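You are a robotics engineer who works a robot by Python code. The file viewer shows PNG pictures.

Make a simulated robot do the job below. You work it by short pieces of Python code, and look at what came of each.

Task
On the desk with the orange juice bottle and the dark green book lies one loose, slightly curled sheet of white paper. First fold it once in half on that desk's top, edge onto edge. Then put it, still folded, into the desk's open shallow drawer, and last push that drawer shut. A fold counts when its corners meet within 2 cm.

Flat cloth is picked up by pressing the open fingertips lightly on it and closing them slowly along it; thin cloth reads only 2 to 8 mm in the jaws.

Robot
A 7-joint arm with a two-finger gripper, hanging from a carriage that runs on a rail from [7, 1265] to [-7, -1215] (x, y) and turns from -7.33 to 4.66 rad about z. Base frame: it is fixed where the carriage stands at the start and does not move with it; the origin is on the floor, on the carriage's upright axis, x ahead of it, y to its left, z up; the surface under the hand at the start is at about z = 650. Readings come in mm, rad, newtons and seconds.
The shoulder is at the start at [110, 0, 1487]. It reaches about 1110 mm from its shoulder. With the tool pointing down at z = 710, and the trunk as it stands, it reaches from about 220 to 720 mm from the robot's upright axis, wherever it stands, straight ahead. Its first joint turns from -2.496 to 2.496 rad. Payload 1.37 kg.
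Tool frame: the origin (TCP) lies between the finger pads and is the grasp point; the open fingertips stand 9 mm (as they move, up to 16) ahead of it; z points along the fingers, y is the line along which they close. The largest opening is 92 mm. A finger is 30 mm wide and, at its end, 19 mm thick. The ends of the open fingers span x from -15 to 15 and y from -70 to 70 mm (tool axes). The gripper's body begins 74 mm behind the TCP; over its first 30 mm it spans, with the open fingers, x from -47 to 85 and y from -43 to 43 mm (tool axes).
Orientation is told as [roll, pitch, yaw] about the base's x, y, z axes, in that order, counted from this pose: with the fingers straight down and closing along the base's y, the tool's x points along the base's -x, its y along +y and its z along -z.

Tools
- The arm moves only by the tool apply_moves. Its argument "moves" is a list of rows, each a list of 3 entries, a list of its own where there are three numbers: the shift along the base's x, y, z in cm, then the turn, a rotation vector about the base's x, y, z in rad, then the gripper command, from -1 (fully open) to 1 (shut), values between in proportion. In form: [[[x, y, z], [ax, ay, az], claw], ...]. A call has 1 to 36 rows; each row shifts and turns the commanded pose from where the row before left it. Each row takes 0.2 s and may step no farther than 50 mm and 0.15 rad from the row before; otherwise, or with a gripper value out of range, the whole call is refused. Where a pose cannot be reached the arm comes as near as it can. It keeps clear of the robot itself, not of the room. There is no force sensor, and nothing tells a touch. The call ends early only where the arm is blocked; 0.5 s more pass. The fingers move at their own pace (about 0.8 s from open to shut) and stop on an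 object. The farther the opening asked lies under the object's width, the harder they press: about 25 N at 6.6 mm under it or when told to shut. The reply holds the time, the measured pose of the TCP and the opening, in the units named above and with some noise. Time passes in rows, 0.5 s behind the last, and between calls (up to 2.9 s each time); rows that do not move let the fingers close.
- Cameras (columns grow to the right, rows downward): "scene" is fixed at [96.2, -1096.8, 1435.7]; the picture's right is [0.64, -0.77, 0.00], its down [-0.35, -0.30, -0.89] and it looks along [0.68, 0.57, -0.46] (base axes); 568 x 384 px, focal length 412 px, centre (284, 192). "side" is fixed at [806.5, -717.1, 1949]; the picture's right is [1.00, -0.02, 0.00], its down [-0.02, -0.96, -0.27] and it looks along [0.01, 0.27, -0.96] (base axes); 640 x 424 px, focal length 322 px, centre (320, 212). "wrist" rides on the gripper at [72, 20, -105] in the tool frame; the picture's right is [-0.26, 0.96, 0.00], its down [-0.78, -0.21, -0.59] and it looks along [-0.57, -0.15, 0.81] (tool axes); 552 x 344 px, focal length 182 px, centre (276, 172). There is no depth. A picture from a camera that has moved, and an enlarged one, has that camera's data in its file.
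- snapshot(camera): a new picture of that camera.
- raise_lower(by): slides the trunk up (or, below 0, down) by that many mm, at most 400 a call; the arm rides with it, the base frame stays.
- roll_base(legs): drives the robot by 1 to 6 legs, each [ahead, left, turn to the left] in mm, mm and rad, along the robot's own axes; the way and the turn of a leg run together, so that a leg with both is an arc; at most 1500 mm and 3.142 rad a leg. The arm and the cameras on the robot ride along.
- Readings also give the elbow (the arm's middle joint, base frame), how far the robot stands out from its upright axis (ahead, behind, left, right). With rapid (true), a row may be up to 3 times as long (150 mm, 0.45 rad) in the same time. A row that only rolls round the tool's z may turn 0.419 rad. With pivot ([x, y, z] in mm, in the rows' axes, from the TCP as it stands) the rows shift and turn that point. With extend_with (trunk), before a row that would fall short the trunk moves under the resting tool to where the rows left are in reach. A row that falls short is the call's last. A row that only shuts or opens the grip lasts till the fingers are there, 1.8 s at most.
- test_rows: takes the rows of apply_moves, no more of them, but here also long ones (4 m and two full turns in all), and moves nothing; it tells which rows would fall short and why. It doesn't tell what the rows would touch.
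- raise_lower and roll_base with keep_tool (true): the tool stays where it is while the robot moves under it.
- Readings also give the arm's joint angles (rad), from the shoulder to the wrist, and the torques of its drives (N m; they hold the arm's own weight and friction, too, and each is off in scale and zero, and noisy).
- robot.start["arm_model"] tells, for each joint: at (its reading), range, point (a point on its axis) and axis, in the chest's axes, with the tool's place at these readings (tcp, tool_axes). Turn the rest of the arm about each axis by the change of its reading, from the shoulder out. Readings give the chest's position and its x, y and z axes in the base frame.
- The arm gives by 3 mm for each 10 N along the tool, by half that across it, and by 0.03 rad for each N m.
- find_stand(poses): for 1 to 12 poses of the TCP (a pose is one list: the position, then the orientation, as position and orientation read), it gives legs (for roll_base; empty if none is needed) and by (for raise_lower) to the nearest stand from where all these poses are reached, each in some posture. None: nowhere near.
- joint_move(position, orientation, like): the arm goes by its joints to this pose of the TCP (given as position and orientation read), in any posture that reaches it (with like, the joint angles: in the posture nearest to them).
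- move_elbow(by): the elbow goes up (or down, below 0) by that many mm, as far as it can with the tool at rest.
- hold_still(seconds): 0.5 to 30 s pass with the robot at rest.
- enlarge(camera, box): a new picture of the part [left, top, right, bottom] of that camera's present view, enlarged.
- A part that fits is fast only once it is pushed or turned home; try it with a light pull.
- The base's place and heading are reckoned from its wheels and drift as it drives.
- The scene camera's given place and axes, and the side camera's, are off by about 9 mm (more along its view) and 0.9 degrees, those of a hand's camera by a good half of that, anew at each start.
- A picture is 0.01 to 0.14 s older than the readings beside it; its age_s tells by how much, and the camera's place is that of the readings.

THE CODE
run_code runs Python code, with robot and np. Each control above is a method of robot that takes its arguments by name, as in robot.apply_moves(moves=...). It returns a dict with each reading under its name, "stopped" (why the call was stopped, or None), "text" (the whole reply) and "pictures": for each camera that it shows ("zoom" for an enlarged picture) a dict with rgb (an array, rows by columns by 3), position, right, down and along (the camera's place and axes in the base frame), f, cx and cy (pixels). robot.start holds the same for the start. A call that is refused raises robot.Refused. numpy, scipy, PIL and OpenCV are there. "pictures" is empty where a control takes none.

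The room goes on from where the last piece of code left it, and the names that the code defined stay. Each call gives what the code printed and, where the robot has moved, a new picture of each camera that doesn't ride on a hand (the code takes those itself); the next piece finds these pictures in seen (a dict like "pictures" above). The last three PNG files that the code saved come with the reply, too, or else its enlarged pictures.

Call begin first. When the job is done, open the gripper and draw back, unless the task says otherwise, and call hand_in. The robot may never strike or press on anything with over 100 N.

Request:
begin()

```text
The code runs in /workdir/runs/start0.
time: 0.0
position: [575.4, -43.1, 948.5]
orientation: [-0.001, -0.002, -0.001]
width: 92.2
joint angles: [-0.182, 0.136, 0.625, 0.478, 1.412, -0.686, 0.552]
joint torques: [0.17, 13.81, 4.43, 0.39, -0.06, -0.07, -0.05]
elbow: [382.8, -159.4, 1166.7]
trunk travel left (down, up): [-319.0, 262.0]
robot x, y, heading: [4.2, -1.9, -0.001]
stands out: [643.0, 140.0, 100.0, 240.0]
chest position: [-0.9, -0.2, 1403.0]
chest axes: [[1.0, 0.0, 0.0], [0.0, 1.0, 0.0], [0.0, 0.0, 1.0]]
at 0 s; pictures: scene, side
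```

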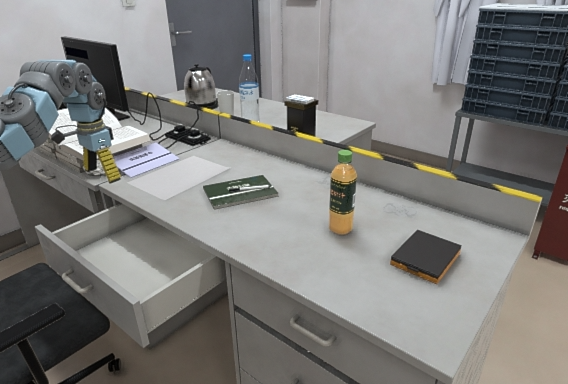

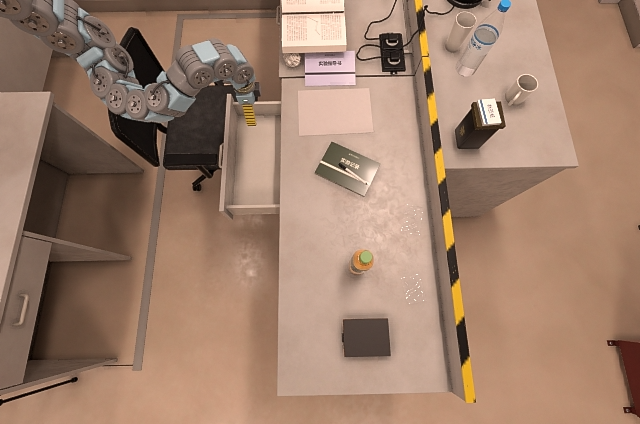

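```python
from PIL import Image
import json
print({k:(v if k not in('pictures',) else list(v.keys())) for k,v in robot.start.items() if k!='text'})
def save(p,name,scale=1):
    im=Image.fromarray(p['rgb'])
    if scale!=1: im=im.resize((int(im.width*scale),int(im.height*scale)),Image.LANCZOS)
    im.save(name)
z1=robot.enlarge(camera='side',box=[200,40,420,240])['pictures']['zoom']
save(z1,'a.png')
z2=robot.enlarge(camera='scene',box=[20,120,300,350])['pictures']['zoom']
save(z2,'b.png')
w=robot.snapshot(camera='wrist')['pictures']['wrist']
save(w,'c.png',2)
print({k:v for k,v in z1.items() if k!='rgb'},z1['rgb'].shape)
print({k:v for k,v in w.items() if k!='rgb'})
```

```text
{'stopped': None, 'time': 0.0, 'position': [575.4, -43.1, 948.5], 'orientation': [-0.001, -0.002, -0.001], 'width': 92.2, 'joint angles': [-0.182, 0.136, 0.625, 0.478, 1.412, -0.686, 0.552], 'joint torques': [0.17, 13.81, 4.43, 0.39, -0.06, -0.07, -0.05], 'elbow': [382.8, -159.4, 1166.7], 'trunk travel left (down, up)': [-319.0, 262.0], 'robot x, y, heading': [4.2, -1.9, -0.001], 'stands out': [643.0, 140.0, 100.0, 240.0], 'chest position': [-0.9, -0.2, 1403.0], 'chest axes': [[1.0, 0.0, 0.0], [0.0, 1.0, 0.0], [0.0, 0.0, 1.0]], 'pictures': ['scene', 'wrist', 'side'], 'arm_model': {'at': [-0.18151, 0.13579, 0.62518, 0.47822, 1.41162, -0.68661, 0.55083], 'range': [[-2.46091, 2.46091], [-0.41888, 0.64577], [-0.62832, 0.62832], [-0.29671, 0.64577], [-2.86234, 2.86234], [-0.68068, 0.68068], [-3.00197, 3.00197]], 'point': [[110.0, 0.0, 85.0], [137.1, 5.0, -133.2], [192.4, -25.5, -246.6], [384.1, -161.3, -236.6], [435.4, -129.9, -204.5], [575.1, -44.2, -242.0], [575.1, -44.2, -302.0]], 'axis': [[0.0, 0.0, -1.0], [0.5416, -2.9507, 0.0], [-1.8062, -0.3315, -0.7923], [-1.2518, -1.5108, 3.4858], [0.7523, 0.4615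, 0.4702], [1.5685, -2.5573, 0.0006], [0.0004, 0.0, -1.0]], 'slides': [False, False, False, False, False, False, False], 'tcp': [575.2, -44.2, -455.0], 'tool_axes': [[-1.0, 0.0006, -0.0004], [0.0006, 1.0, 0.0], [0.0004, 0.0, -1.0]]}}
{'position': array([ 806.5, -717.1, 1949. ]), 'right': array([ 0.9997, -0.0228,  0.    ]), 'down': array([-0.022 , -0.9635, -0.2667]), 'along': array([ 0.0061,  0.2667, -0.9638]), 'f': 682.1, 'cx': 341.2, 'cy': 364.6, 'age_s': 0.099} (424, 640, 3)
{'position': array([ 504.1,  -24. , 1052.1]), 'right': array([0.263 , 0.9648, 0.0011]), 'down': array([ 0.7791, -0.2131,  0.5896]), 'along': array([ 0.569 , -0.1542, -0.8077]), 'f': 181.5, 'cx': 276.0, 'cy': 172.0, 'age_s': 0.041}
at 0 s; pictures: a.png, b.png, c.png
```

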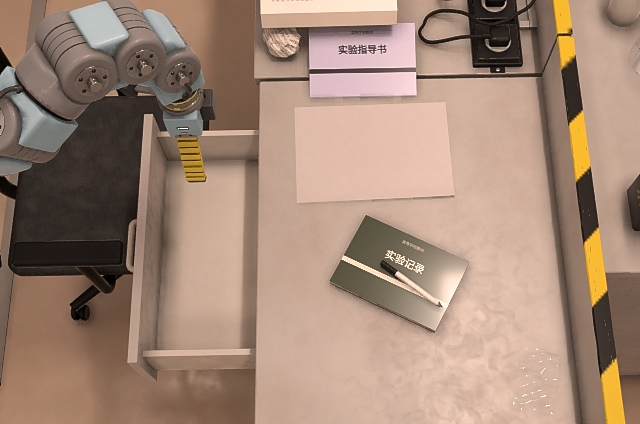

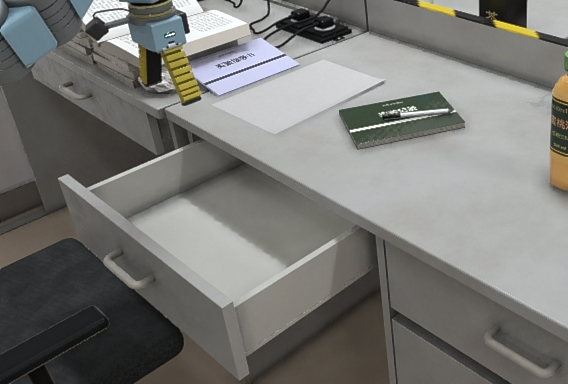

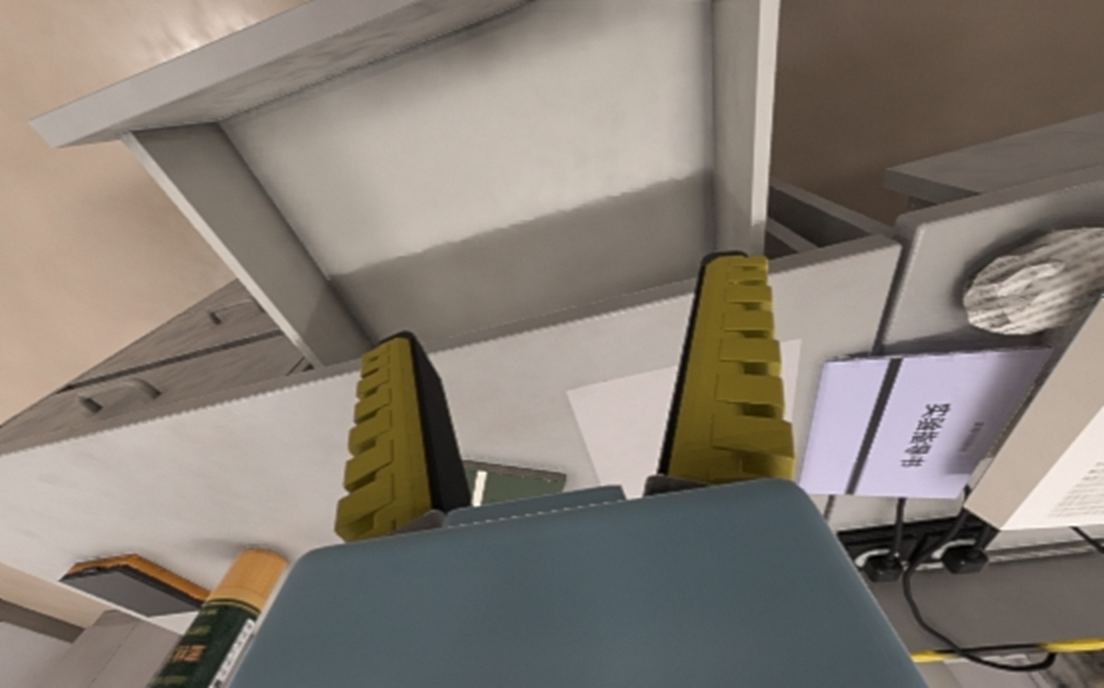

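```python
def ray(p,u,v):
    d=np.array(p['along'])+np.array(p['right'])*(u-p['cx'])/p['f']+np.array(p['down'])*(v-p['cy'])/p['f']
    return np.array(p['position'],float),d/np.linalg.norm(d)
def onz(p,u,v,z):
    o,d=ray(p,u,v); return o+d*(z-o[2])/d[2]
def proj(p,X):
    r=np.array(X,float)-p['position']; z=r@p['along']
    return np.array([p['cx']+p['f']*(r@p['right'])/z,p['cy']+p['f']*(r@p['down'])/z])
def tri(obs):
    A=np.zeros((3,3));b=np.zeros(3)
    for p,u,v in obs:
        o,d=ray(p,u,v);M=np.eye(3)-np.outer(d,d);A+=M;b+=M@o
    X=np.linalg.solve(A,b)
    err=[np.linalg.norm(np.cross(X-ray(p,u,v)[0],ray(p,u,v)[1])) for p,u,v in obs]
    return X.round(1),np.round(err,1)
zs=robot.enlarge(camera='side',box=[280,70,390,150])['pictures']['zoom']
save(zs,'a.png',2)
zc=robot.enlarge(camera='scene',box=[115,140,240,220])['pictures']['zoom']
save(zc,'b.png',2)
z1_0,z2_0,w0=z1,z2,w
```

```text
at 0 s; pictures: a.png, b.png
```

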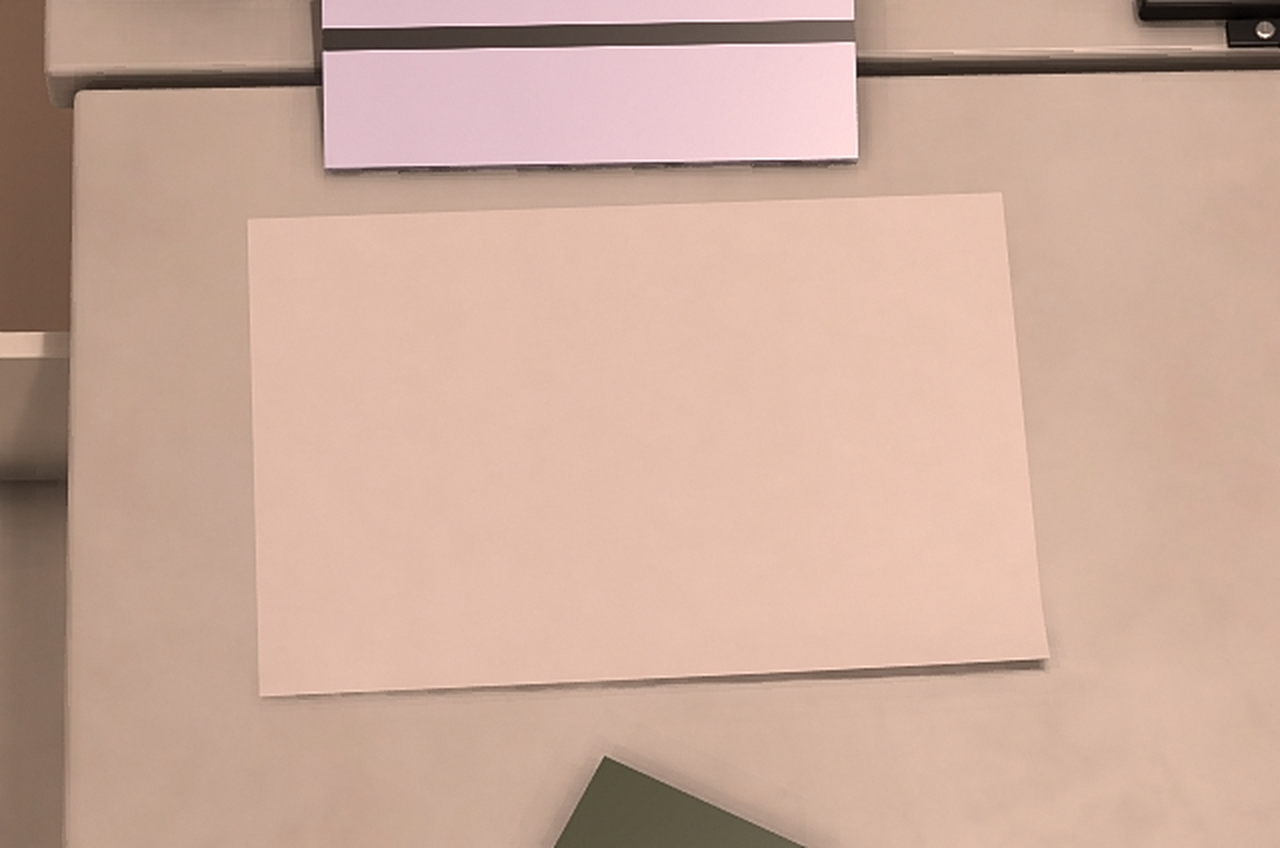

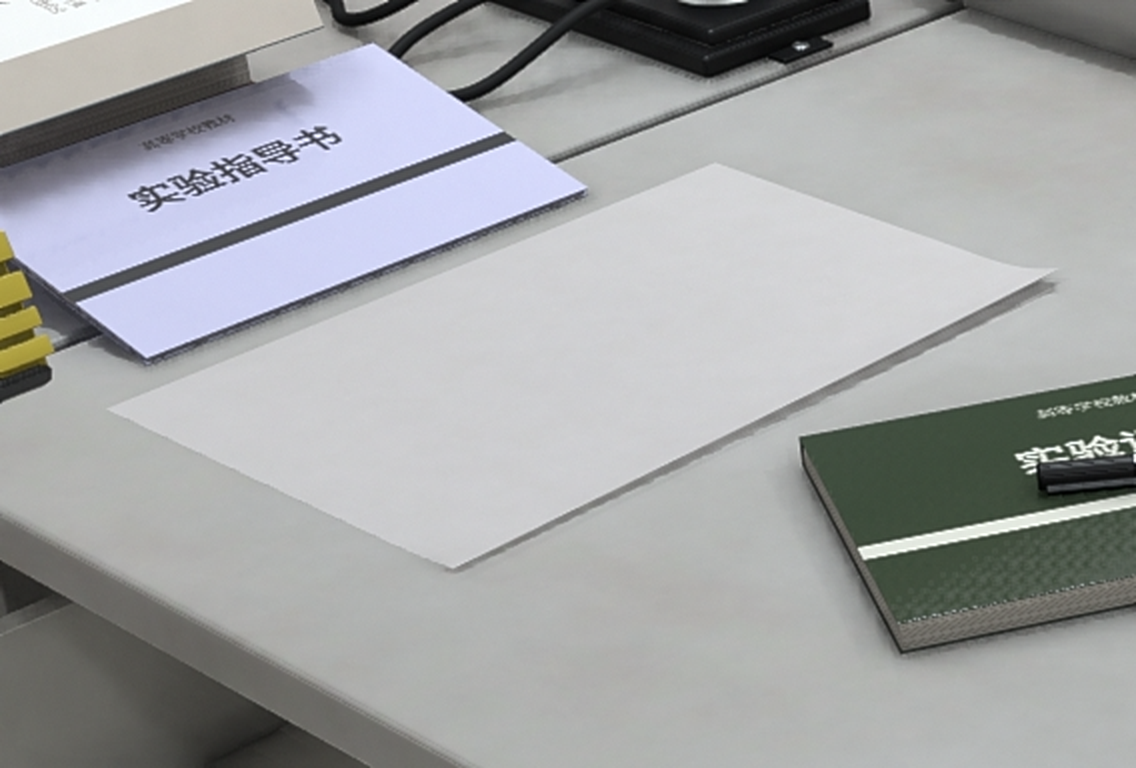

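```python
S={'NL':(248,219),'FL':(1002,193),'FR':(1049,657),'NR':(260,696)}
C={'NL':(107,409),'FL':(716,163),'FR':(1058,270),'NR':(453,568)}
W={'NL':(800/2,339/2),'NR':(567/2,391/2)}
for k in S:
    ob=[(zs,S[k][0]/2,S[k][1]/2),(zc,C[k][0]/2,C[k][1]/2)]
    print(k,tri(ob))
    if k in W:
        print('   w',tri(ob+[(w0,*W[k])]), tri([ob[0],(w0,*W[k])]),tri([ob[1],(w0,*W[k])]))
print('book corner',tri([(zs,604/2,756/2),(zc,801/2,437/2)]))
print('lav',tri([(zs,325/2,168/2),(zc,147/2,359/2)]),tri([(zs,857/2,158/2),(zc,587/2,189/2)]))
# drawer front
print('drawer front R top',tri([(z1_0,128,361),(z2_0,223,305)]), tri([(z1_0,128,361),(z2_0,223,305),(w0,29/2,122/2)]))
print('drawer front L top',tri([(z1_0,145,114),(z2_0,59,178)]))
```

```text
NL (array([727.8, 128.7, 806.2]), array([10.5, 10.5]))
   w (array([727.8, 129.5, 805.6]), array([10.6, 10.4,  0.4])) (array([734.6, 131.9, 794.9]), array([3.7, 3.7])) (array([714.5, 121.3, 818.4]), array([0.8, 0.8]))
FL (array([1020.4,  128.4,  814.6]), array([11.2, 11.2]))
FR (array([1024.5,  -78.4,  823.4]), array([9.5, 9.5]))
NR (array([732.8, -81.1, 810.3]), array([9., 9.]))
   w (array([734.5, -74.8, 804.9]), array([10.4,  8.6,  2.8])) (array([740.1, -76.6, 794.7]), array([3.9, 3.9])) (array([729.2, -70.9, 810.9]), array([0.4, 0.4]))
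book corner (array([ 859.6, -116.4,  824.3]), array([8.5, 8.5]))
lav (array([758. , 148.6, 810. ]), array([10.8, 10.8])) (array([964.8, 144.6, 815.9]), array([11.2, 11.2]))
drawer front R top (array([ 428.7, -372.7,  773.9]), array([5., 5.])) (array([ 430.7, -369.5,  768.7]), array([5.3, 6.3, 4. ]))
drawer front L top (array([425.3, 147.3, 767.1]), array([9.3, 9.3]))
at 0 s; pictures: none, as the robot has not moved
```

```python
import time
from scipy.spatial.transform import Rotation as Rot
for P in ([880,25,815,0,0,0],[1020,25,815,0,0,0],[880,25,815,0,0,1.57],[880,25,815,0,0,-1.57],[1020,25,815,0,-0.6,0],[700,25,815,0,-1.57,0],[700,25,815,0,-1.2,0],[880,25,950,0,0,0]):
    try:
        r=robot.find_stand(poses=[P]); print(P,r['text'])
    except Exception as e: print(P,e)
r=robot.test_rows(moves=[[[30,7,0],[0,0,0],-1]]);print(r['text'])
```

```text
[880, 25, 815, 0, 0, 0] legs: None
by: None
[1020, 25, 815, 0, 0, 0] legs: None
by: None
[880, 25, 815, 0, 0, 1.57] legs: None
by: None
[880, 25, 815, 0, 0, -1.57] legs: None
by: None
[1020, 25, 815, 0, -0.6, 0] legs: None
by: None
[700, 25, 815, 0, -1.57, 0] legs: []
by: -100.0
[700, 25, 815, 0, -1.2, 0] legs: []
by: 0.0
[880, 25, 950, 0, 0, 0] legs: None
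by: None
would fall short: row 1 (row 1: the arm can't take that pose from this posture; short by 52.0 mm and 0.0 rad; no clear posture reaches the last pose from here; it does with the tool turned by [0.0, -0.262, 0.0] rad about the base axes; with extend_with the robot looks for a place from which the rows are in reach)
at 0 s; pictures: scene, side
```

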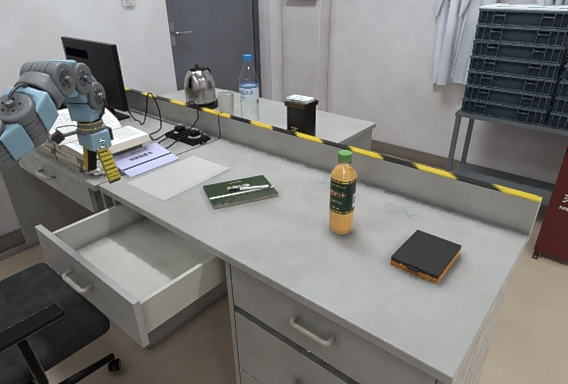

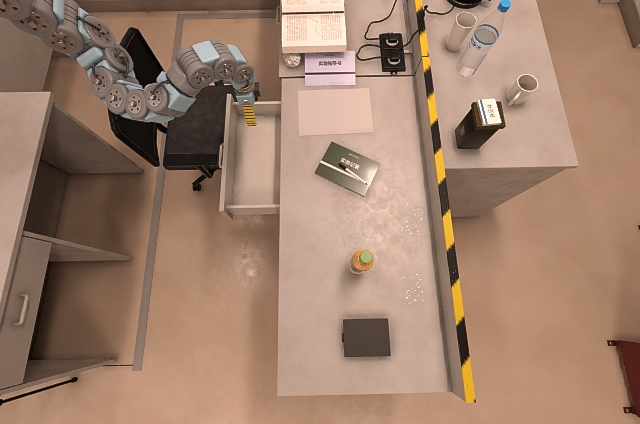

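```python
def fs(P):
    r=robot.find_stand(poses=[list(map(float,P))] if np.ndim(P)==1 else [list(map(float,p)) for p in P])
    return r.get('legs'),r.get('by')
t0=time.time()
for pitch in (0,-0.3,-0.6,-0.9,-1.2,-1.5):
    out=[]
    for x in (760,800,840,880,920,960,1000,1040,1080):
        l,b=fs([x,25,815,0,pitch,0])
        out.append((x,b, None if not l else np.round(l,2).tolist()))
        if b is None: break
    print(pitch,out)
print(time.time()-t0)
```

```text
0 [(760, -200.0, None), (800, -300.0, None), (840, -300.0, None), (880, None, None)]
-0.3 [(760, -100.0, None), (800, -200.0, None), (840, -200.0, None), (880, -300.0, None), (920, None, None)]
-0.6 [(760, -100.0, None), (800, -100.0, None), (840, -200.0, None), (880, -200.0, None), (920, -300.0, None), (960, -300.0, None), (1000, None, None)]
-0.9 [(760, -100.0, None), (800, -100.0, None), (840, -100.0, None), (880, -200.0, None), (920, -300.0, None), (960, -300.0, None), (1000, -300.0, None), (1040, None, None)]
-1.2 [(760, -100.0, None), (800, -100.0, None), (840, -200.0, None), (880, -200.0, None), (920, -300.0, None), (960, -300.0, None), (1000, -300.0, None), (1040, -300.0, None), (1080, None, None)]
-1.5 [(760, -100.0, None), (800, -200.0, None), (840, -200.0, None), (880, -300.0, None), (920, -300.0, None), (960, -300.0, None), (1000, -300.0, None), (1040, -300.0, None), (1080, None, None)]
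15.867828607559204
at 0 s; pictures: scene, side
```

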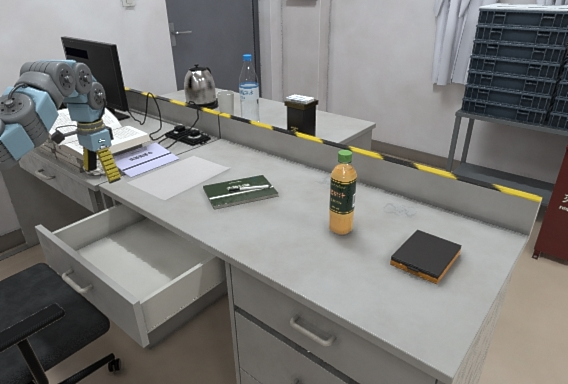

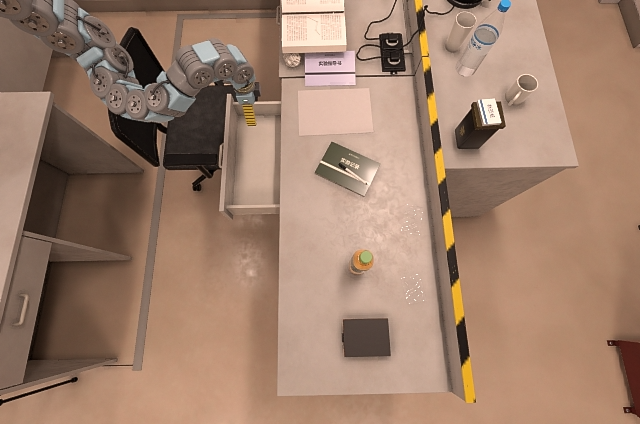

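```python
R0=np.diag([-1.,1,-1])
def o2R(o): return Rot.from_euler('xyz',o).as_matrix()@R0
def R2o(R): return Rot.from_matrix(R@R0.T).as_euler('xyz')
ST={'grip':-1.0}
LOG=[]
def upd(r,show=True):
    ST['r']=r; ST['p']=np.array(r['position']); ST['R']=o2R(r['orientation'])
    if show:
        print('t',r['time'],'p',r['position'],'o',r['orientation'],'w',r['width'],'q',r['joint angles'],'elb',r['elbow'],'stopped',r['stopped'])
    return r
upd(robot.start)
ST['cp']=ST['p'].copy(); ST['cR']=np.eye(3)@R0
save(robot.enlarge(camera='side',box=[0,0,300,220])['pictures']['zoom'],'a.png',2)
w=robot.start['pictures']['wrist']
print(robot.start['text'])
```

```text
t 0.0 p [575.4, -43.1, 948.5] o [-0.001, -0.002, -0.001] w 92.2 q [-0.182, 0.136, 0.625, 0.478, 1.412, -0.686, 0.552] elb [382.8, -159.4, 1166.7] stopped None
time: 0.0
position: [575.4, -43.1, 948.5]
orientation: [-0.001, -0.002, -0.001]
width: 92.2
joint angles: [-0.182, 0.136, 0.625, 0.478, 1.412, -0.686, 0.552]
joint torques: [0.17, 13.81, 4.43, 0.39, -0.06, -0.07, -0.05]
elbow: [382.8, -159.4, 1166.7]
trunk travel left (down, up): [-319.0, 262.0]
robot x, y, heading: [4.2, -1.9, -0.001]
stands out: [643.0, 140.0, 100.0, 240.0]
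chest position: [-0.9, -0.2, 1403.0]
chest axes: [[1.0, 0.0, 0.0], [0.0, 1.0, 0.0], [0.0, 0.0, 1.0]]
at 0 s; pictures: a.png
```

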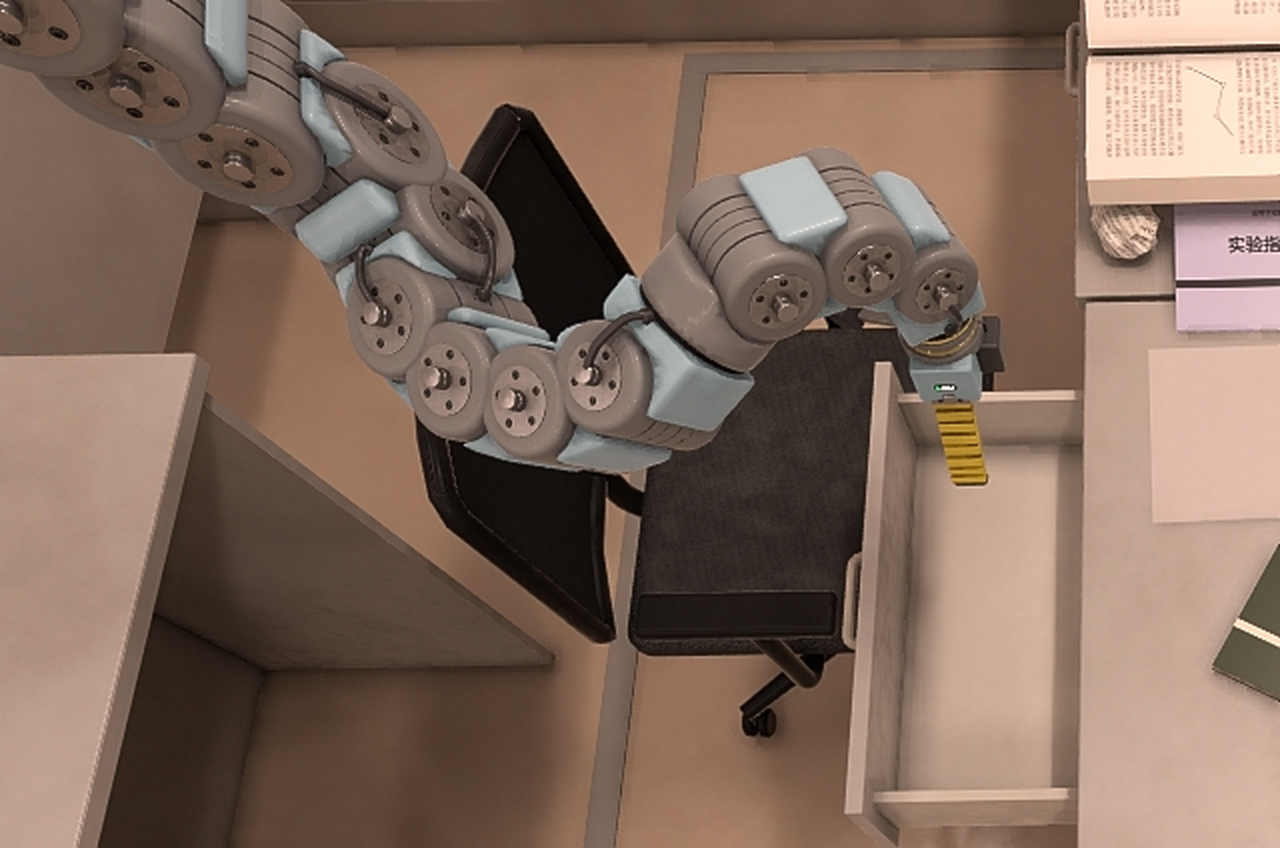

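```python
ST['cp']=np.array([575.3,-43.5,948.3]); ST['cR']=R0.copy()
def rows_to(p0,R0_,p1,R1,g0,g1,step=30.,astep=0.12,n=None):
    dp=np.array(p1,float)-p0
    rv=Rot.from_matrix(R1@R0_.T).as_rotvec()
    if n is None: n=int(max(1,np.ceil(np.linalg.norm(dp)/step-1e-9),np.ceil(np.linalg.norm(rv)/astep-1e-9)))
    return [[(dp/n/10).tolist(),(rv/n).tolist(),float(g0+(g1-g0)*(i+1)/n)] for i in range(n)]
def run_rows(rows,show=True,**kw):
    r=None
    for i in range(0,len(rows),36):
        ch=rows[i:i+36]
        r=robot.apply_moves(moves=ch,**kw)
        for d,a,g in ch:
            ST['cp']=ST['cp']+np.array(d)*10; ST['cR']=Rot.from_rotvec(a).as_matrix()@ST['cR']; ST['grip']=g
        upd(r,False)
        if r['stopped'] or 'short' in r['text']:
            print('!!',r['text']); ST['cp']=ST['p'].copy(); ST['cR']=ST['R'].copy(); ST['bad']=True
            break
    if show: upd(r)
    return r
def plan(wps,step=30.,astep=0.12):
    p,R,g=ST['cp'].copy(),ST['cR'].copy(),ST['grip']; rows=[]
    for wp in wps:
        p1=p if wp[0] is None else np.array(wp[0],float)
        R1=R if len(wp)<2 or wp[1] is None else (np.array(wp[1]) if np.ndim(wp[1])==2 else o2R(wp[1]))
        g1=g if len(wp)<3 or wp[2] is None else wp[2]
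        n=wp[3] if len(wp)>3 else None
        rows+=rows_to(p,R,p1,R1,g,g1,step,astep,n); p,R,g=p1,R1,g1
    return rows
def test(rows):
    t=robot.test_rows(moves=rows[:36])['text']; return t
def go(p=None,o=None,g=None,n=None,step=30.,astep=0.12,show=True,check=True,**kw):
    rows=plan([(p,o,g,n)],step,astep)
    ST['bad']=False
    if check and (p is not None or o is not None):
        t=test(rows)
        if 'fall short' in t and not t.startswith('no'): 
            print('TEST:',t); ST['bad']=True; return None
    return run_rows(rows,show,**kw)
WP=[]
def wshot(name=None,scale=2):
    r=robot.snapshot(camera='wrist'); p=r['pictures']['wrist']
    p['tp']=ST['p'].copy(); p['tR']=ST['R'].copy(); p['cp']=ST['cp'].copy(); p['cR']=ST['cR'].copy(); p['w']=ST['r']['width']
    WP.append(p)
    if name: save(p,name,scale)
    return p
print(robot.test_rows(moves=[[[0,0,5],[0,0,0],-1]])['text'])
print(robot.test_rows(moves=[[[0,0,5],[0,0,0],-1],[[0,0,0],[0,0,3.1],-1]])['text'])
print(robot.test_rows(moves=[[[0,0,5],[0,0,0],-1],[[0,0,0],[0,0,3.1],-1],[[0,0,0],[0,0.4,0],-1]])['text'])
r=robot.snapshot(camera='wrist');print(r.keys(), r['text'])
```

```text
would fall short: row 1 (row 1: joint 3, 6 at its end (1 is at the shoulder); short by 43.0 mm and 0.017 rad; the last pose is in reach with the trunk moved by 50.0 mm; with extend_with the robot looks for a place from which the rows are in reach)
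would fall short: row 1, 2 (row 1: joint 3, 6 at its end (1 is at the shoulder); short by 43.0 mm and 0.017 rad; the last pose is in reach with the trunk moved by 50.0 mm; with extend_with the robot looks for a place from which the rows are in reach)
would fall short: row 1, 2, 3 (row 1: joint 3, 6 at its end (1 is at the shoulder); short by 43.0 mm and 0.017 rad; the last pose is in reach with the trunk moved by 100.0 mm; with extend_with the robot looks for a place from which the rows are in reach)
dict_keys(['stopped', 'text', 'taken', 'pictures']) taken
at 0 s; pictures: scene, side
```

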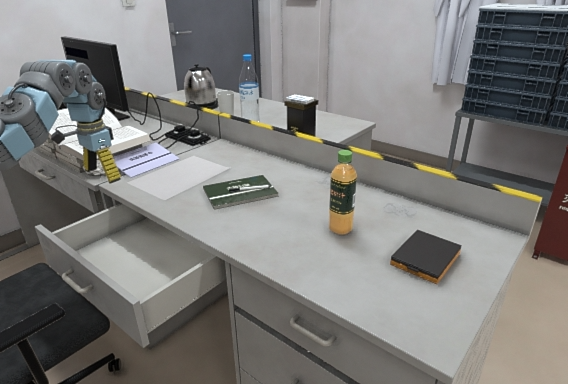

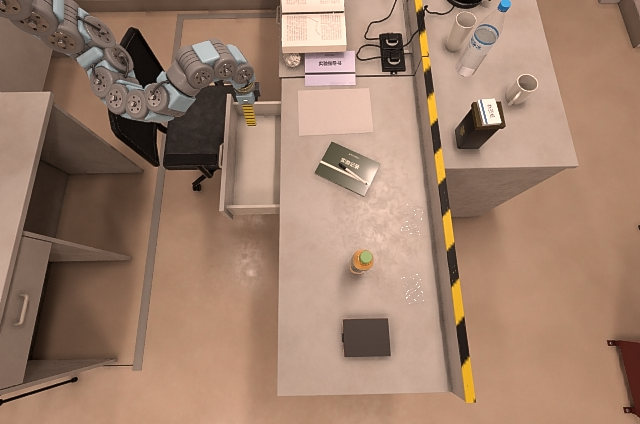

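```python
print(robot.test_rows(moves=[[[0,0,0],[0,0,1.57],-1]])['text'])
wshot()
go(o=[0,0,1.57],astep=0.15,check=False); wshot('a.png')
go(o=[0,0,3.1],astep=0.15,check=False); wshot('b.png')
```

```text
every row is in reach
t 2.6 p [574.3, -43.2, 946.6] o [0.002, 0.001, 1.572] w 91.5 q [-0.173, 0.138, 0.613, 0.48, 1.398, -0.693, -1.021] elb [384.5, -158.5, 1160.5] stopped None
t 5.3 p [574.3, -43.5, 946.1] o [-0.001, -0.002, 3.099] w 91.5 q [-0.168, 0.138, 0.611, 0.482, 1.393, -0.693, -2.548] elb [384.6, -158.6, 1160.5] stopped None
at 5 s; pictures: scene, side, a.png, b.png
```

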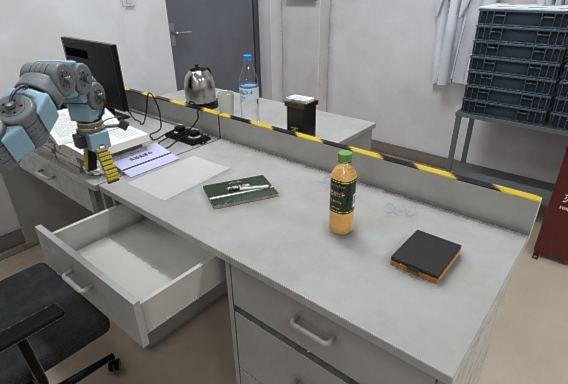

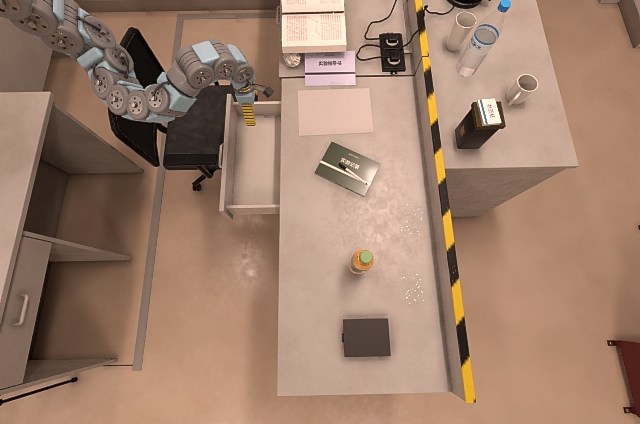

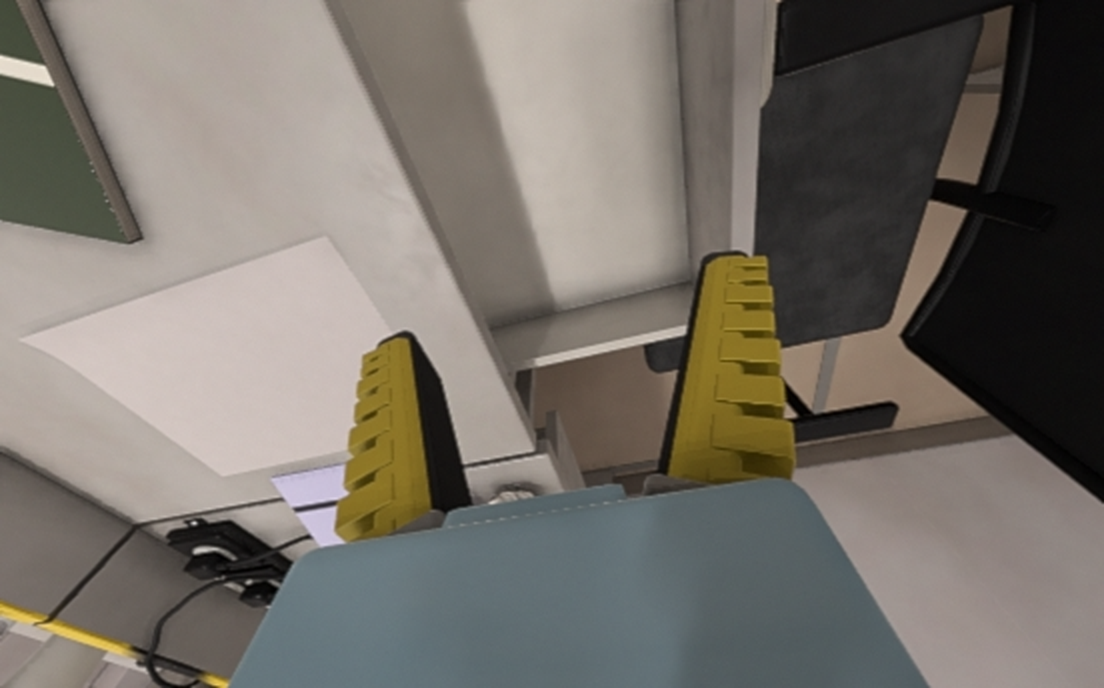

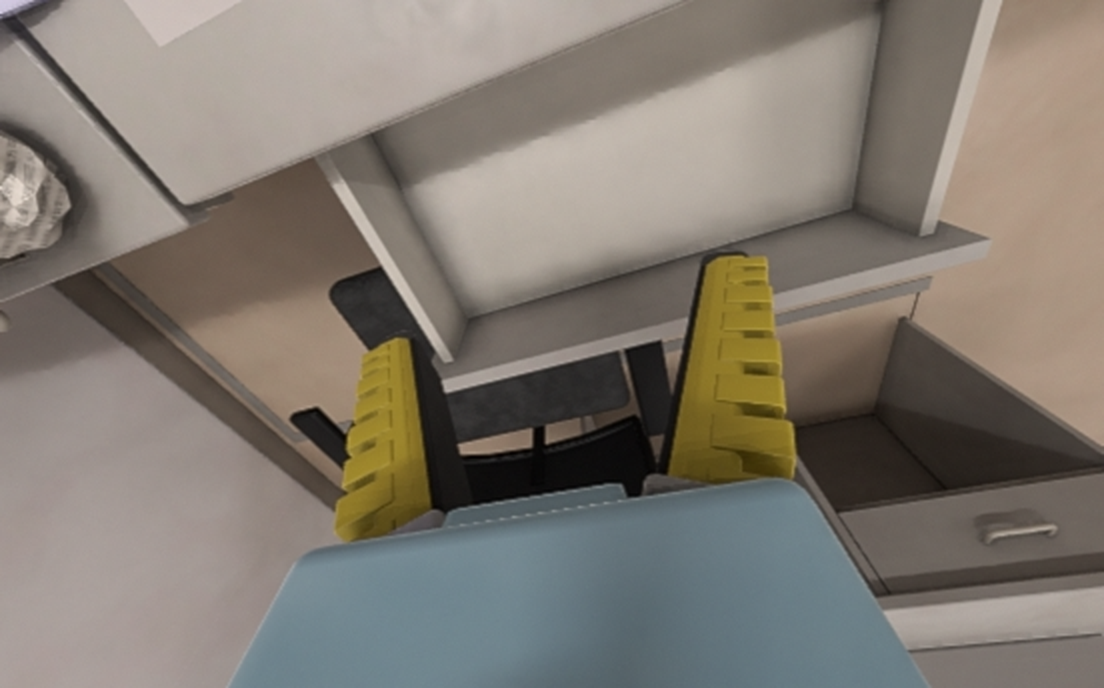

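```python
go(o=[0,0,2.35],astep=0.15,check=False); wshot('a.png')
go(o=[0,0,2.0],astep=0.15,check=False); wshot('b.png')
go(o=[0,0,0.9],astep=0.15,check=False); wshot('c.png')
```

```text
t 6.7 p [575.9, -44.5, 947.9] o [-0.001, 0.0, 2.348] w 91.5 q [-0.178, 0.136, 0.625, 0.478, 1.412, -0.688, -1.799] elb [382.4, -161.5, 1167.6] stopped None
t 7.7 p [575.1, -45.0, 947.5] o [-0.001, 0.0, 1.998] w 91.5 q [-0.173, 0.138, 0.616, 0.48, 1.401, -0.691, -1.445] elb [386.5, -163.1, 1163.0] stopped None
t 9.7 p [575.9, -45.1, 946.3] o [-0.002, 0.001, 0.898] w 91.5 q [-0.183, 0.136, 0.625, 0.478, 1.407, -0.686, -0.349] elb [383.9, -161.1, 1166.0] stopped None
at 10 s; pictures: scene, side, a.png, b.png, c.png
```

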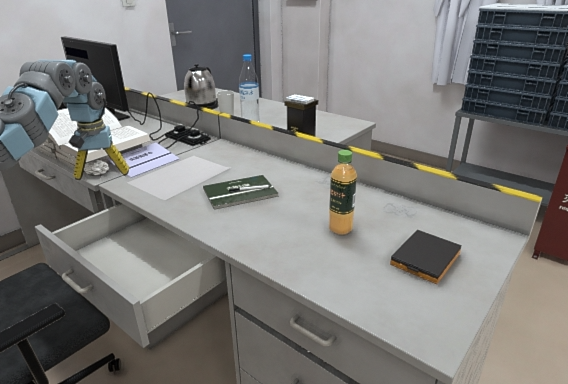

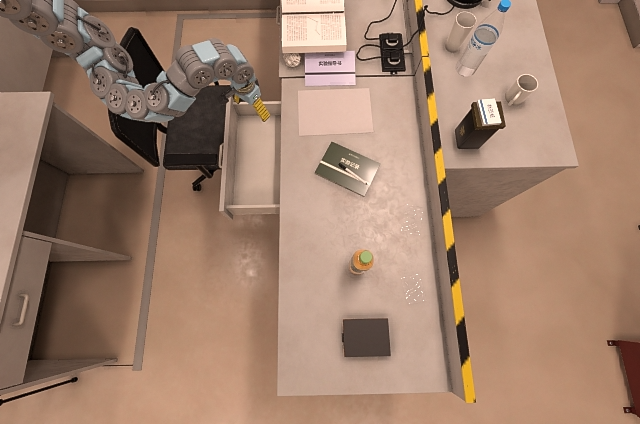

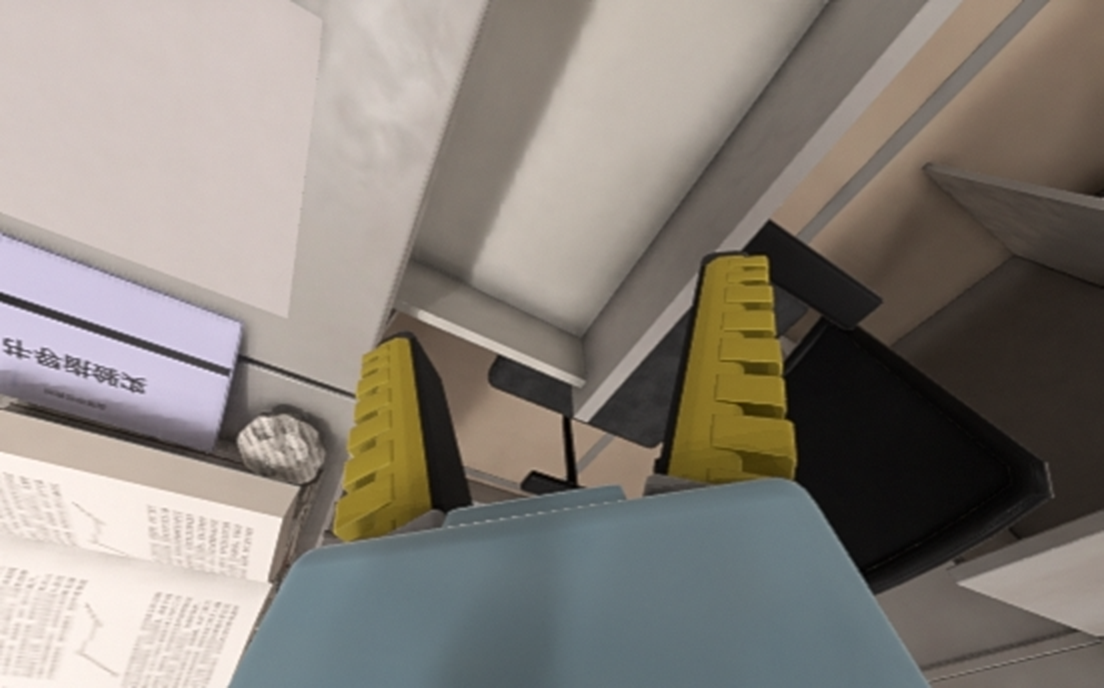

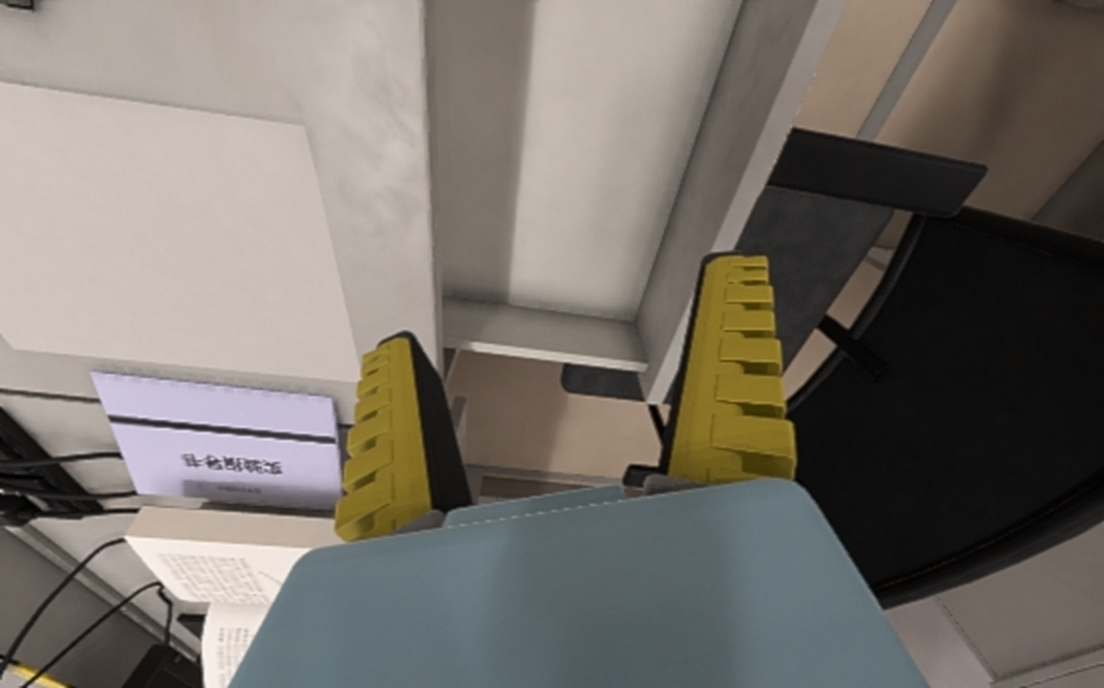

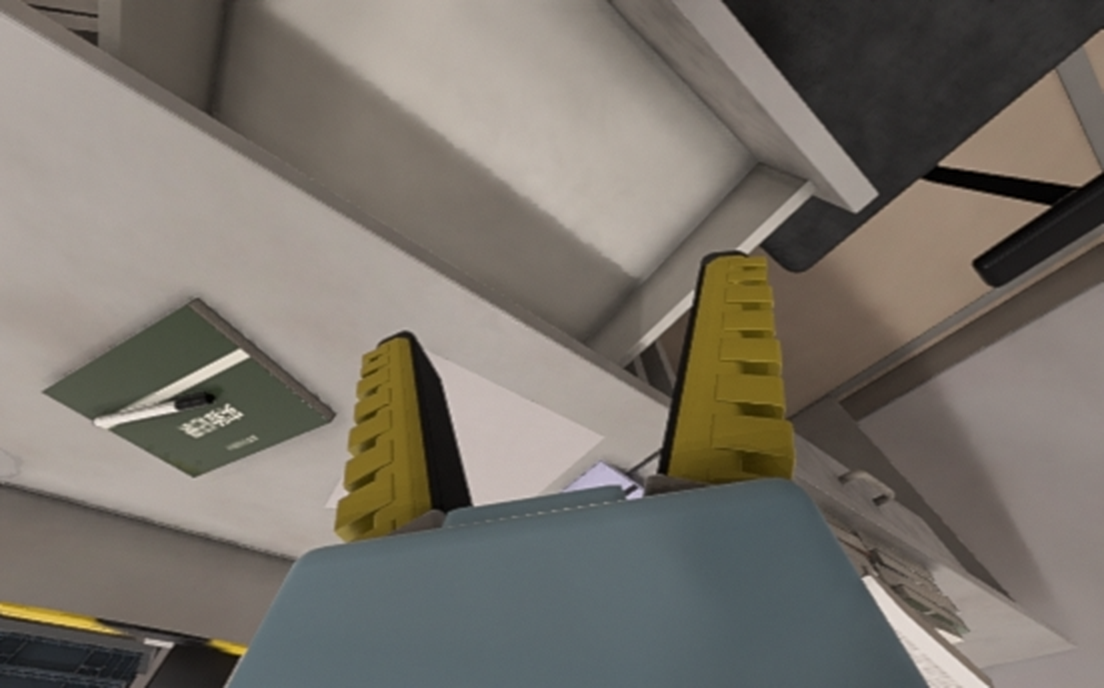

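```python
sd=robot.start['pictures']['side']; sc=robot.start['pictures']['scene']
print(len(WP))
print('back top R',tri([(WP[3],1050/2,480/2),(sd,114,132)]))
print('back bottom R',tri([(WP[3],835/2,318/2),(sd,157,165)]))
print('armrest R rear',tri([(WP[3],882/2,300/2),(WP[4],987/2,168/2),(sd,165,166)]))
print('armrest R front',tri([(WP[3],770/2,220/2),(WP[4],793/2,127/2),(sd,217,165)]))
print('NL',tri([(WP[0],400,169.5),(WP[2],160/2,46/2),(WP[3],288/2,318/2),(WP[5],605/2,437/2)]))
print('NR',tri([(WP[0],567/2,391/2),(WP[1],327/2,236/2),(WP[3],322/2,19/2),(WP[4],304/2,126/2)]))
print('rear desk corner',tri([(WP[3],958/2,582/2),(sd,50,92)]))
```

```text
6
back top R (array([ 30.3, -73.1, 841.7]), array([1.1, 1.1]))
back bottom R (array([ 35.1, -64.8, 523.6]), array([6.8, 6.8]))
armrest R rear (array([ 130.1, -120.1,  637.2]), array([4.1, 5. , 8.9]))
armrest R front (array([ 354.9, -121.9,  647.9]), array([12.2,  4.9, 16.3]))
NL (array([719.2, 123.5, 812. ]), array([2.1, 2.2, 2.7, 1.7]))
NR (array([722.8, -72.6, 813. ]), array([3.9, 0.4, 2.2, 1.9]))
rear desk corner (array([-289.2,  141.5,  801.3]), array([1.5, 1.5]))
at 10 s; pictures: none, as the robot has not moved
```

```python
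AM=robot.start['arm_model']
AT=np.array(AM['at']);RG=np.array(AM['range']);PT=np.array(AM['point']);AX=np.array(AM['axis'])
TCP0=np.array(AM['tcp']);TA=np.array(AM['tool_axes']).T
def fk(q,chest=(0,0,1403.),head=0.):
    R=np.eye(3);t=np.zeros(3);pts=[]
    for i in range(7):
        pts.append(R@PT[i]+t)
        Ri=Rot.from_rotvec(AX[i]*(q[i]-AT[i])).as_matrix()
        t=R@(PT[i]-Ri@PT[i])+t; R=R@Ri
    H=Rot.from_euler('z',head).as_matrix()
    return H@(R@TCP0+t)+chest,H@R@TA,(np.array(pts)@H.T+chest)
from scipy.optimize import least_squares
def ik(p,R,q0,chest=(0,0,1403.),head=0.,reg=2.):
    def f(q):
        a,b,_=fk(q,chest,head)
        return np.r_[a-p,300*Rot.from_matrix(b@R.T).as_rotvec(),reg*(q-q0)]
    s=least_squares(f,np.clip(q0,RG[:,0]+1e-4,RG[:,1]-1e-4),bounds=(RG[:,0],RG[:,1]))
    return s.x,np.linalg.norm(s.fun[:6])
r=ST['r'];print(fk(r['joint angles'],r['chest position'])[0],r['position'])
np.set_printoptions(precision=3,suppress=True,linewidth=150)
for dz in (-100,-150,-200,-250,-300):
    for x in (600,700,760,800,830,860):
        s=''
        for z in (825,900,1000):
            q,e=ik(np.array([x,25,z]),o2R([0,0,1.57]),np.array(r['joint angles']),(0,0,1403+dz))
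            s+=f' z{z}: e{e:.0f}'
            if z==825: qq=q;pts=fk(q,(0,0,1403+dz))[2]
        print(dz,x,s,qq.round(2),pts[1:4].round(0).tolist())
```

```text
[576.70989808 -44.87466721 948.90869089] [575.9, -45.1, 946.3]
-100 600  z825: e0 z900: e31 z1000: e83 [-0.37  0.13  0.57  0.44  1.23 -0.68 -0.99] [[136.0, 10.0, 1170.0], [194.0, -10.0, 1056.0], [413.0, -97.0, 1048.0]]
-100 700  z825: e10 z900: e0 z1000: e0 [-0.26  0.29  0.14  0.24  0.19 -0.61 -1.47] [[137.0, 7.0, 1170.0], [237.0, -8.0, 1089.0], [472.0, 4.0, 1094.0]]
-100 760  z825: e58 z900: e48 z1000: e47 [-0.26  0.29  0.14  0.24  0.18 -0.58 -1.48] [[137.0, 7.0, 1170.0], [238.0, -8.0, 1090.0], [473.0, 3.0, 1098.0]]
-100 800  z825: e90 z900: e81 z1000: e80 [-0.25  0.29  0.14  0.24  0.17 -0.57 -1.48] [[137.0, 7.0, 1170.0], [239.0, -8.0, 1091.0], [473.0, 3.0, 1100.0]]
-100 830  z825: e115 z900: e106 z1000: e104 [-0.25  0.29  0.14  0.24  0.16 -0.55 -1.48] [[137.0, 7.0, 1170.0], [239.0, -8.0, 1091.0], [473.0, 3.0, 1102.0]]
-100 860  z825: e140 z900: e130 z1000: e129 [-0.25  0.29  0.14  0.24  0.16 -0.54 -1.48] [[137.0, 7.0, 1170.0], [239.0, -8.0, 1091.0], [474.0, 3.0, 1103.0]]
-150 600  z825: e16 z900: e58 z1000: e106 [-0.36  0.15  0.63  0.45  1.38 -0.68 -0.96] [[136.0, 10.0, 1120.0], [201.0, -9.0, 1009.0], [412.0, -109.0, 1028.0]]
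-150 700  z825: e2 z900: e0 z1000: e8 [-0.27  0.31  0.15  0.24  0.19 -0.64 -1.48] [[137.0, 7.0, 1120.0], [243.0, -4.0, 1047.0], [477.0, 5.0, 1072.0]]
-150 760  z825: e51 z900: e46 z1000: e53 [-0.26  0.32  0.14  0.24  0.16 -0.61 -1.48] [[137.0, 7.0, 1120.0], [244.0, -6.0, 1048.0], [477.0, 4.0, 1075.0]]
-150 800  z825: e83 z900: e79 z1000: e84 [-0.25  0.32  0.14  0.24  0.16 -0.6  -1.49] [[137.0, 7.0, 1120.0], [244.0, -6.0, 1049.0], [478.0, 4.0, 1076.0]]
-150 830  z825: e108 z900: e103 z1000: e108 [-0.25  0.32  0.14  0.24  0.15 -0.58 -1.49] [[137.0, 7.0, 1120.0], [244.0, -6.0, 1049.0], [478.0, 4.0, 1077.0]]
-150 860  z825: e133 z900: e128 z1000: e132 [-0.25  0.32  0.14  0.24  0.15 -0.57 -1.49] [[137.0, 7.0, 1120.0], [244.0, -7.0, 1049.0], [478.0, 4.0, 1077.0]]
-200 600  z825: e45 z900: e83 z1000: e128 [-0.28  0.18  0.63  0.48  1.47 -0.68 -0.9 ] [[136.0, 8.0, 1070.0], [207.0, -14.0, 963.0], [408.0, -131.0, 993.0]]
-200 700  z825: e0 z900: e0 z1000: e21 [-0.39  0.33  0.28  0.25  0.33 -0.68 -1.5 ] [[135.0, 11.0, 1070.0], [246.0, 13.0, 1002.0], [476.0, 8.0, 1047.0]]
-200 760  z825: e47 z900: e47 z1000: e62 [-0.26  0.35  0.14  0.24  0.15 -0.64 -1.49] [[137.0, 7.0, 1070.0], [250.0, -5.0, 1007.0], [480.0, 5.0, 1053.0]]
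-200 800  z825: e79 z900: e80 z1000: e92 [-0.26  0.35  0.14  0.24  0.15 -0.62 -1.49] [[137.0, 7.0, 1070.0], [250.0, -5.0, 1007.0], [480.0, 5.0, 1053.0]]
-200 830  z825: e104 z900: e104 z1000: e115 [-0.26  0.35  0.14  0.24  0.14 -0.61 -1.49] [[137.0, 7.0, 1070.0], [249.0, -5.0, 1007.0], [480.0, 5.0, 1053.0]]
-200 860  z825: e129 z900: e129 z1000: e139 [-0.25  0.34  0.14  0.24  0.14 -0.59 -1.49] [[137.0, 7.0, 1070.0], [249.0, -5.0, 1007.0], [480.0, 4.0, 1052.0]]
-250 600  z825: e71 z900: e106 z1000: e150 [-0.2   0.2   0.63  0.5   1.58 -0.68 -0.83] [[137.0, 6.0, 1020.0], [214.0, -19.0, 919.0], [403.0, -152.0, 962.0]]
-250 700  z825: e0 z900: e8 z1000: e37 [-0.42  0.38  0.27  0.21  0.24 -0.68 -1.54] [[135.0, 11.0, 1020.0], [254.0, 20.0, 969.0], [476.0, 19.0, 1047.0]]
-250 760  z825: e46 z900: e53 z1000: e76 [-0.26  0.37  0.14  0.24  0.14 -0.67 -1.49] [[137.0, 7.0, 1020.0], [254.0, -3.0, 966.0], [480.0, 6.0, 1031.0]]
-250 800  z825: e79 z900: e84 z1000: e104 [-0.26  0.37  0.14  0.24  0.13 -0.65 -1.5 ] [[137.0, 7.0, 1020.0], [254.0, -3.0, 966.0], [480.0, 6.0, 1030.0]]
-250 830  z825: e103 z900: e108 z1000: e126 [-0.26  0.37  0.14  0.24  0.13 -0.63 -1.5 ] [[137.0, 7.0, 1020.0], [254.0, -3.0, 965.0], [480.0, 6.0, 1029.0]]
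-250 860  z825: e128 z900: e132 z1000: e149 [-0.26  0.37  0.14  0.24  0.13 -0.62 -1.5 ] [[137.0, 7.0, 1020.0], [254.0, -4.0, 965.0], [480.0, 5.0, 1027.0]]
-300 600  z825: e94 z900: e128 z1000: e172 [-0.14  0.23  0.63  0.52  1.69 -0.68 -0.77] [[137.0, 4.0, 970.0], [222.0, -25.0, 876.0], [397.0, -170.0, 934.0]]
-300 700  z825: e4 z900: e21 z1000: e56 [-0.28  0.44  0.14  0.18  0.08 -0.68 -1.52] [[136.0, 8.0, 970.0], [262.0, 3.0, 939.0], [472.0, 13.0, 1045.0]]
-300 760  z825: e49 z900: e62 z1000: e92 [-0.27  0.41  0.14  0.22  0.11 -0.68 -1.51] [[137.0, 7.0, 970.0], [260.0, -0.0, 929.0], [477.0, 9.0, 1019.0]]
-300 800  z825: e81 z900: e92 z1000: e119 [-0.26  0.4   0.14  0.24  0.11 -0.68 -1.5 ] [[137.0, 7.0, 970.0], [258.0, -2.0, 925.0], [478.0, 7.0, 1007.0]]
-300 830  z825: e106 z900: e115 z1000: e140 [-0.26  0.4   0.14  0.24  0.11 -0.66 -1.5 ] [[137.0, 7.0, 970.0], [258.0, -2.0, 924.0], [479.0, 7.0, 1004.0]]
-300 860  z825: e130 z900: e139 z1000: e161 [-0.26  0.39  0.14  0.24  0.11 -0.64 -1.5 ] [[137.0, 7.0, 970.0], [257.0, -2.0, 923.0], [479.0, 6.0, 1002.0]]
at 10 s; pictures: none, as the robot has not moved
```

```python
def chain(q,L,chest=(0,0,1403.),head=0.,full=False):
    a0,d2,a1,d3,a2,d4,a3,a4,d6,a5,a6=L
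    R=Rot.from_euler('z',head).as_matrix(); p=np.array(chest,float)+R@np.array([110,0,85.])
    def rot(ax,a):
        c,s=np.cos(a),np.sin(a)
        if ax==0: return np.array([[1,0,0],[0,c,-s],[0,s,c]])
        if ax==1: return np.array([[c,0,s],[0,1,0],[-s,0,c]])
        return np.array([[c,-s,0],[s,c,0],[0,0,1]])
    seq=[(0,2,0),(a0,1,1),(d2,1,1),(d2,1,1),(a1,0,2),(d3,0,2),(a2,1,3),(d4,1,3),(d4,1,3),(d4,1,3),(a3,2,4),(a4,1,5),(d6,1,5),(d6,1,5),(a5,2,6)]
    P=[];A=[];I=[]
    for l,ax,j in seq:
        p=p-R[:,2]*l; P.append(p); A.append(-R[:,ax]); I.append(j)
        R=R@rot(ax,-q[j])
    p=p-R[:,2]*a6
    P=np.array(P);I=np.array(I);A=np.array(A)
    if full: return p,R,P,A,I
    return p,R@RT,P
L0=np.array([140,80,60,70,60,60,40,80,60,60,153.])
def f(L):
    p,R,P,A,I=chain(AT,L,(0,0,0),0,True)
    return np.r_[np.concatenate([P[I==j].mean(0)-PT[j] for j in range(7)]),p-TCP0,0.001*(L-L0)]
s=least_squares(f,L0);LL=s.x;print(LL,LL.sum(),np.abs(s.fun).max())
p,R,P,A,I=chain(AT,LL,(0,0,0),0,True)
print(np.array([A[I==j].sum(0) for j in range(7)])-AX); RT=R.T@TA; print(RT)
```

```text
[ 71.335 120.332 -21.25  106.117  -0.063  94.089  28.824  67.202  65.207  44.029 153.   ] 728.8202757976944 77.45968934859445
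[[ 0.     0.     0.   ]
 [-0.    -0.     0.   ]
 [ 0.     0.    -0.   ]
 [-0.     0.    -0.   ]
 [-0.     0.     0.   ]
 [ 0.001  0.     0.   ]
 [ 0.    -0.     0.   ]]
[[-1.  0. -0.]
 [ 0.  1.  0.]
 [ 0.  0. -1.]]
at 10 s; pictures: none, as the robot has not moved
```

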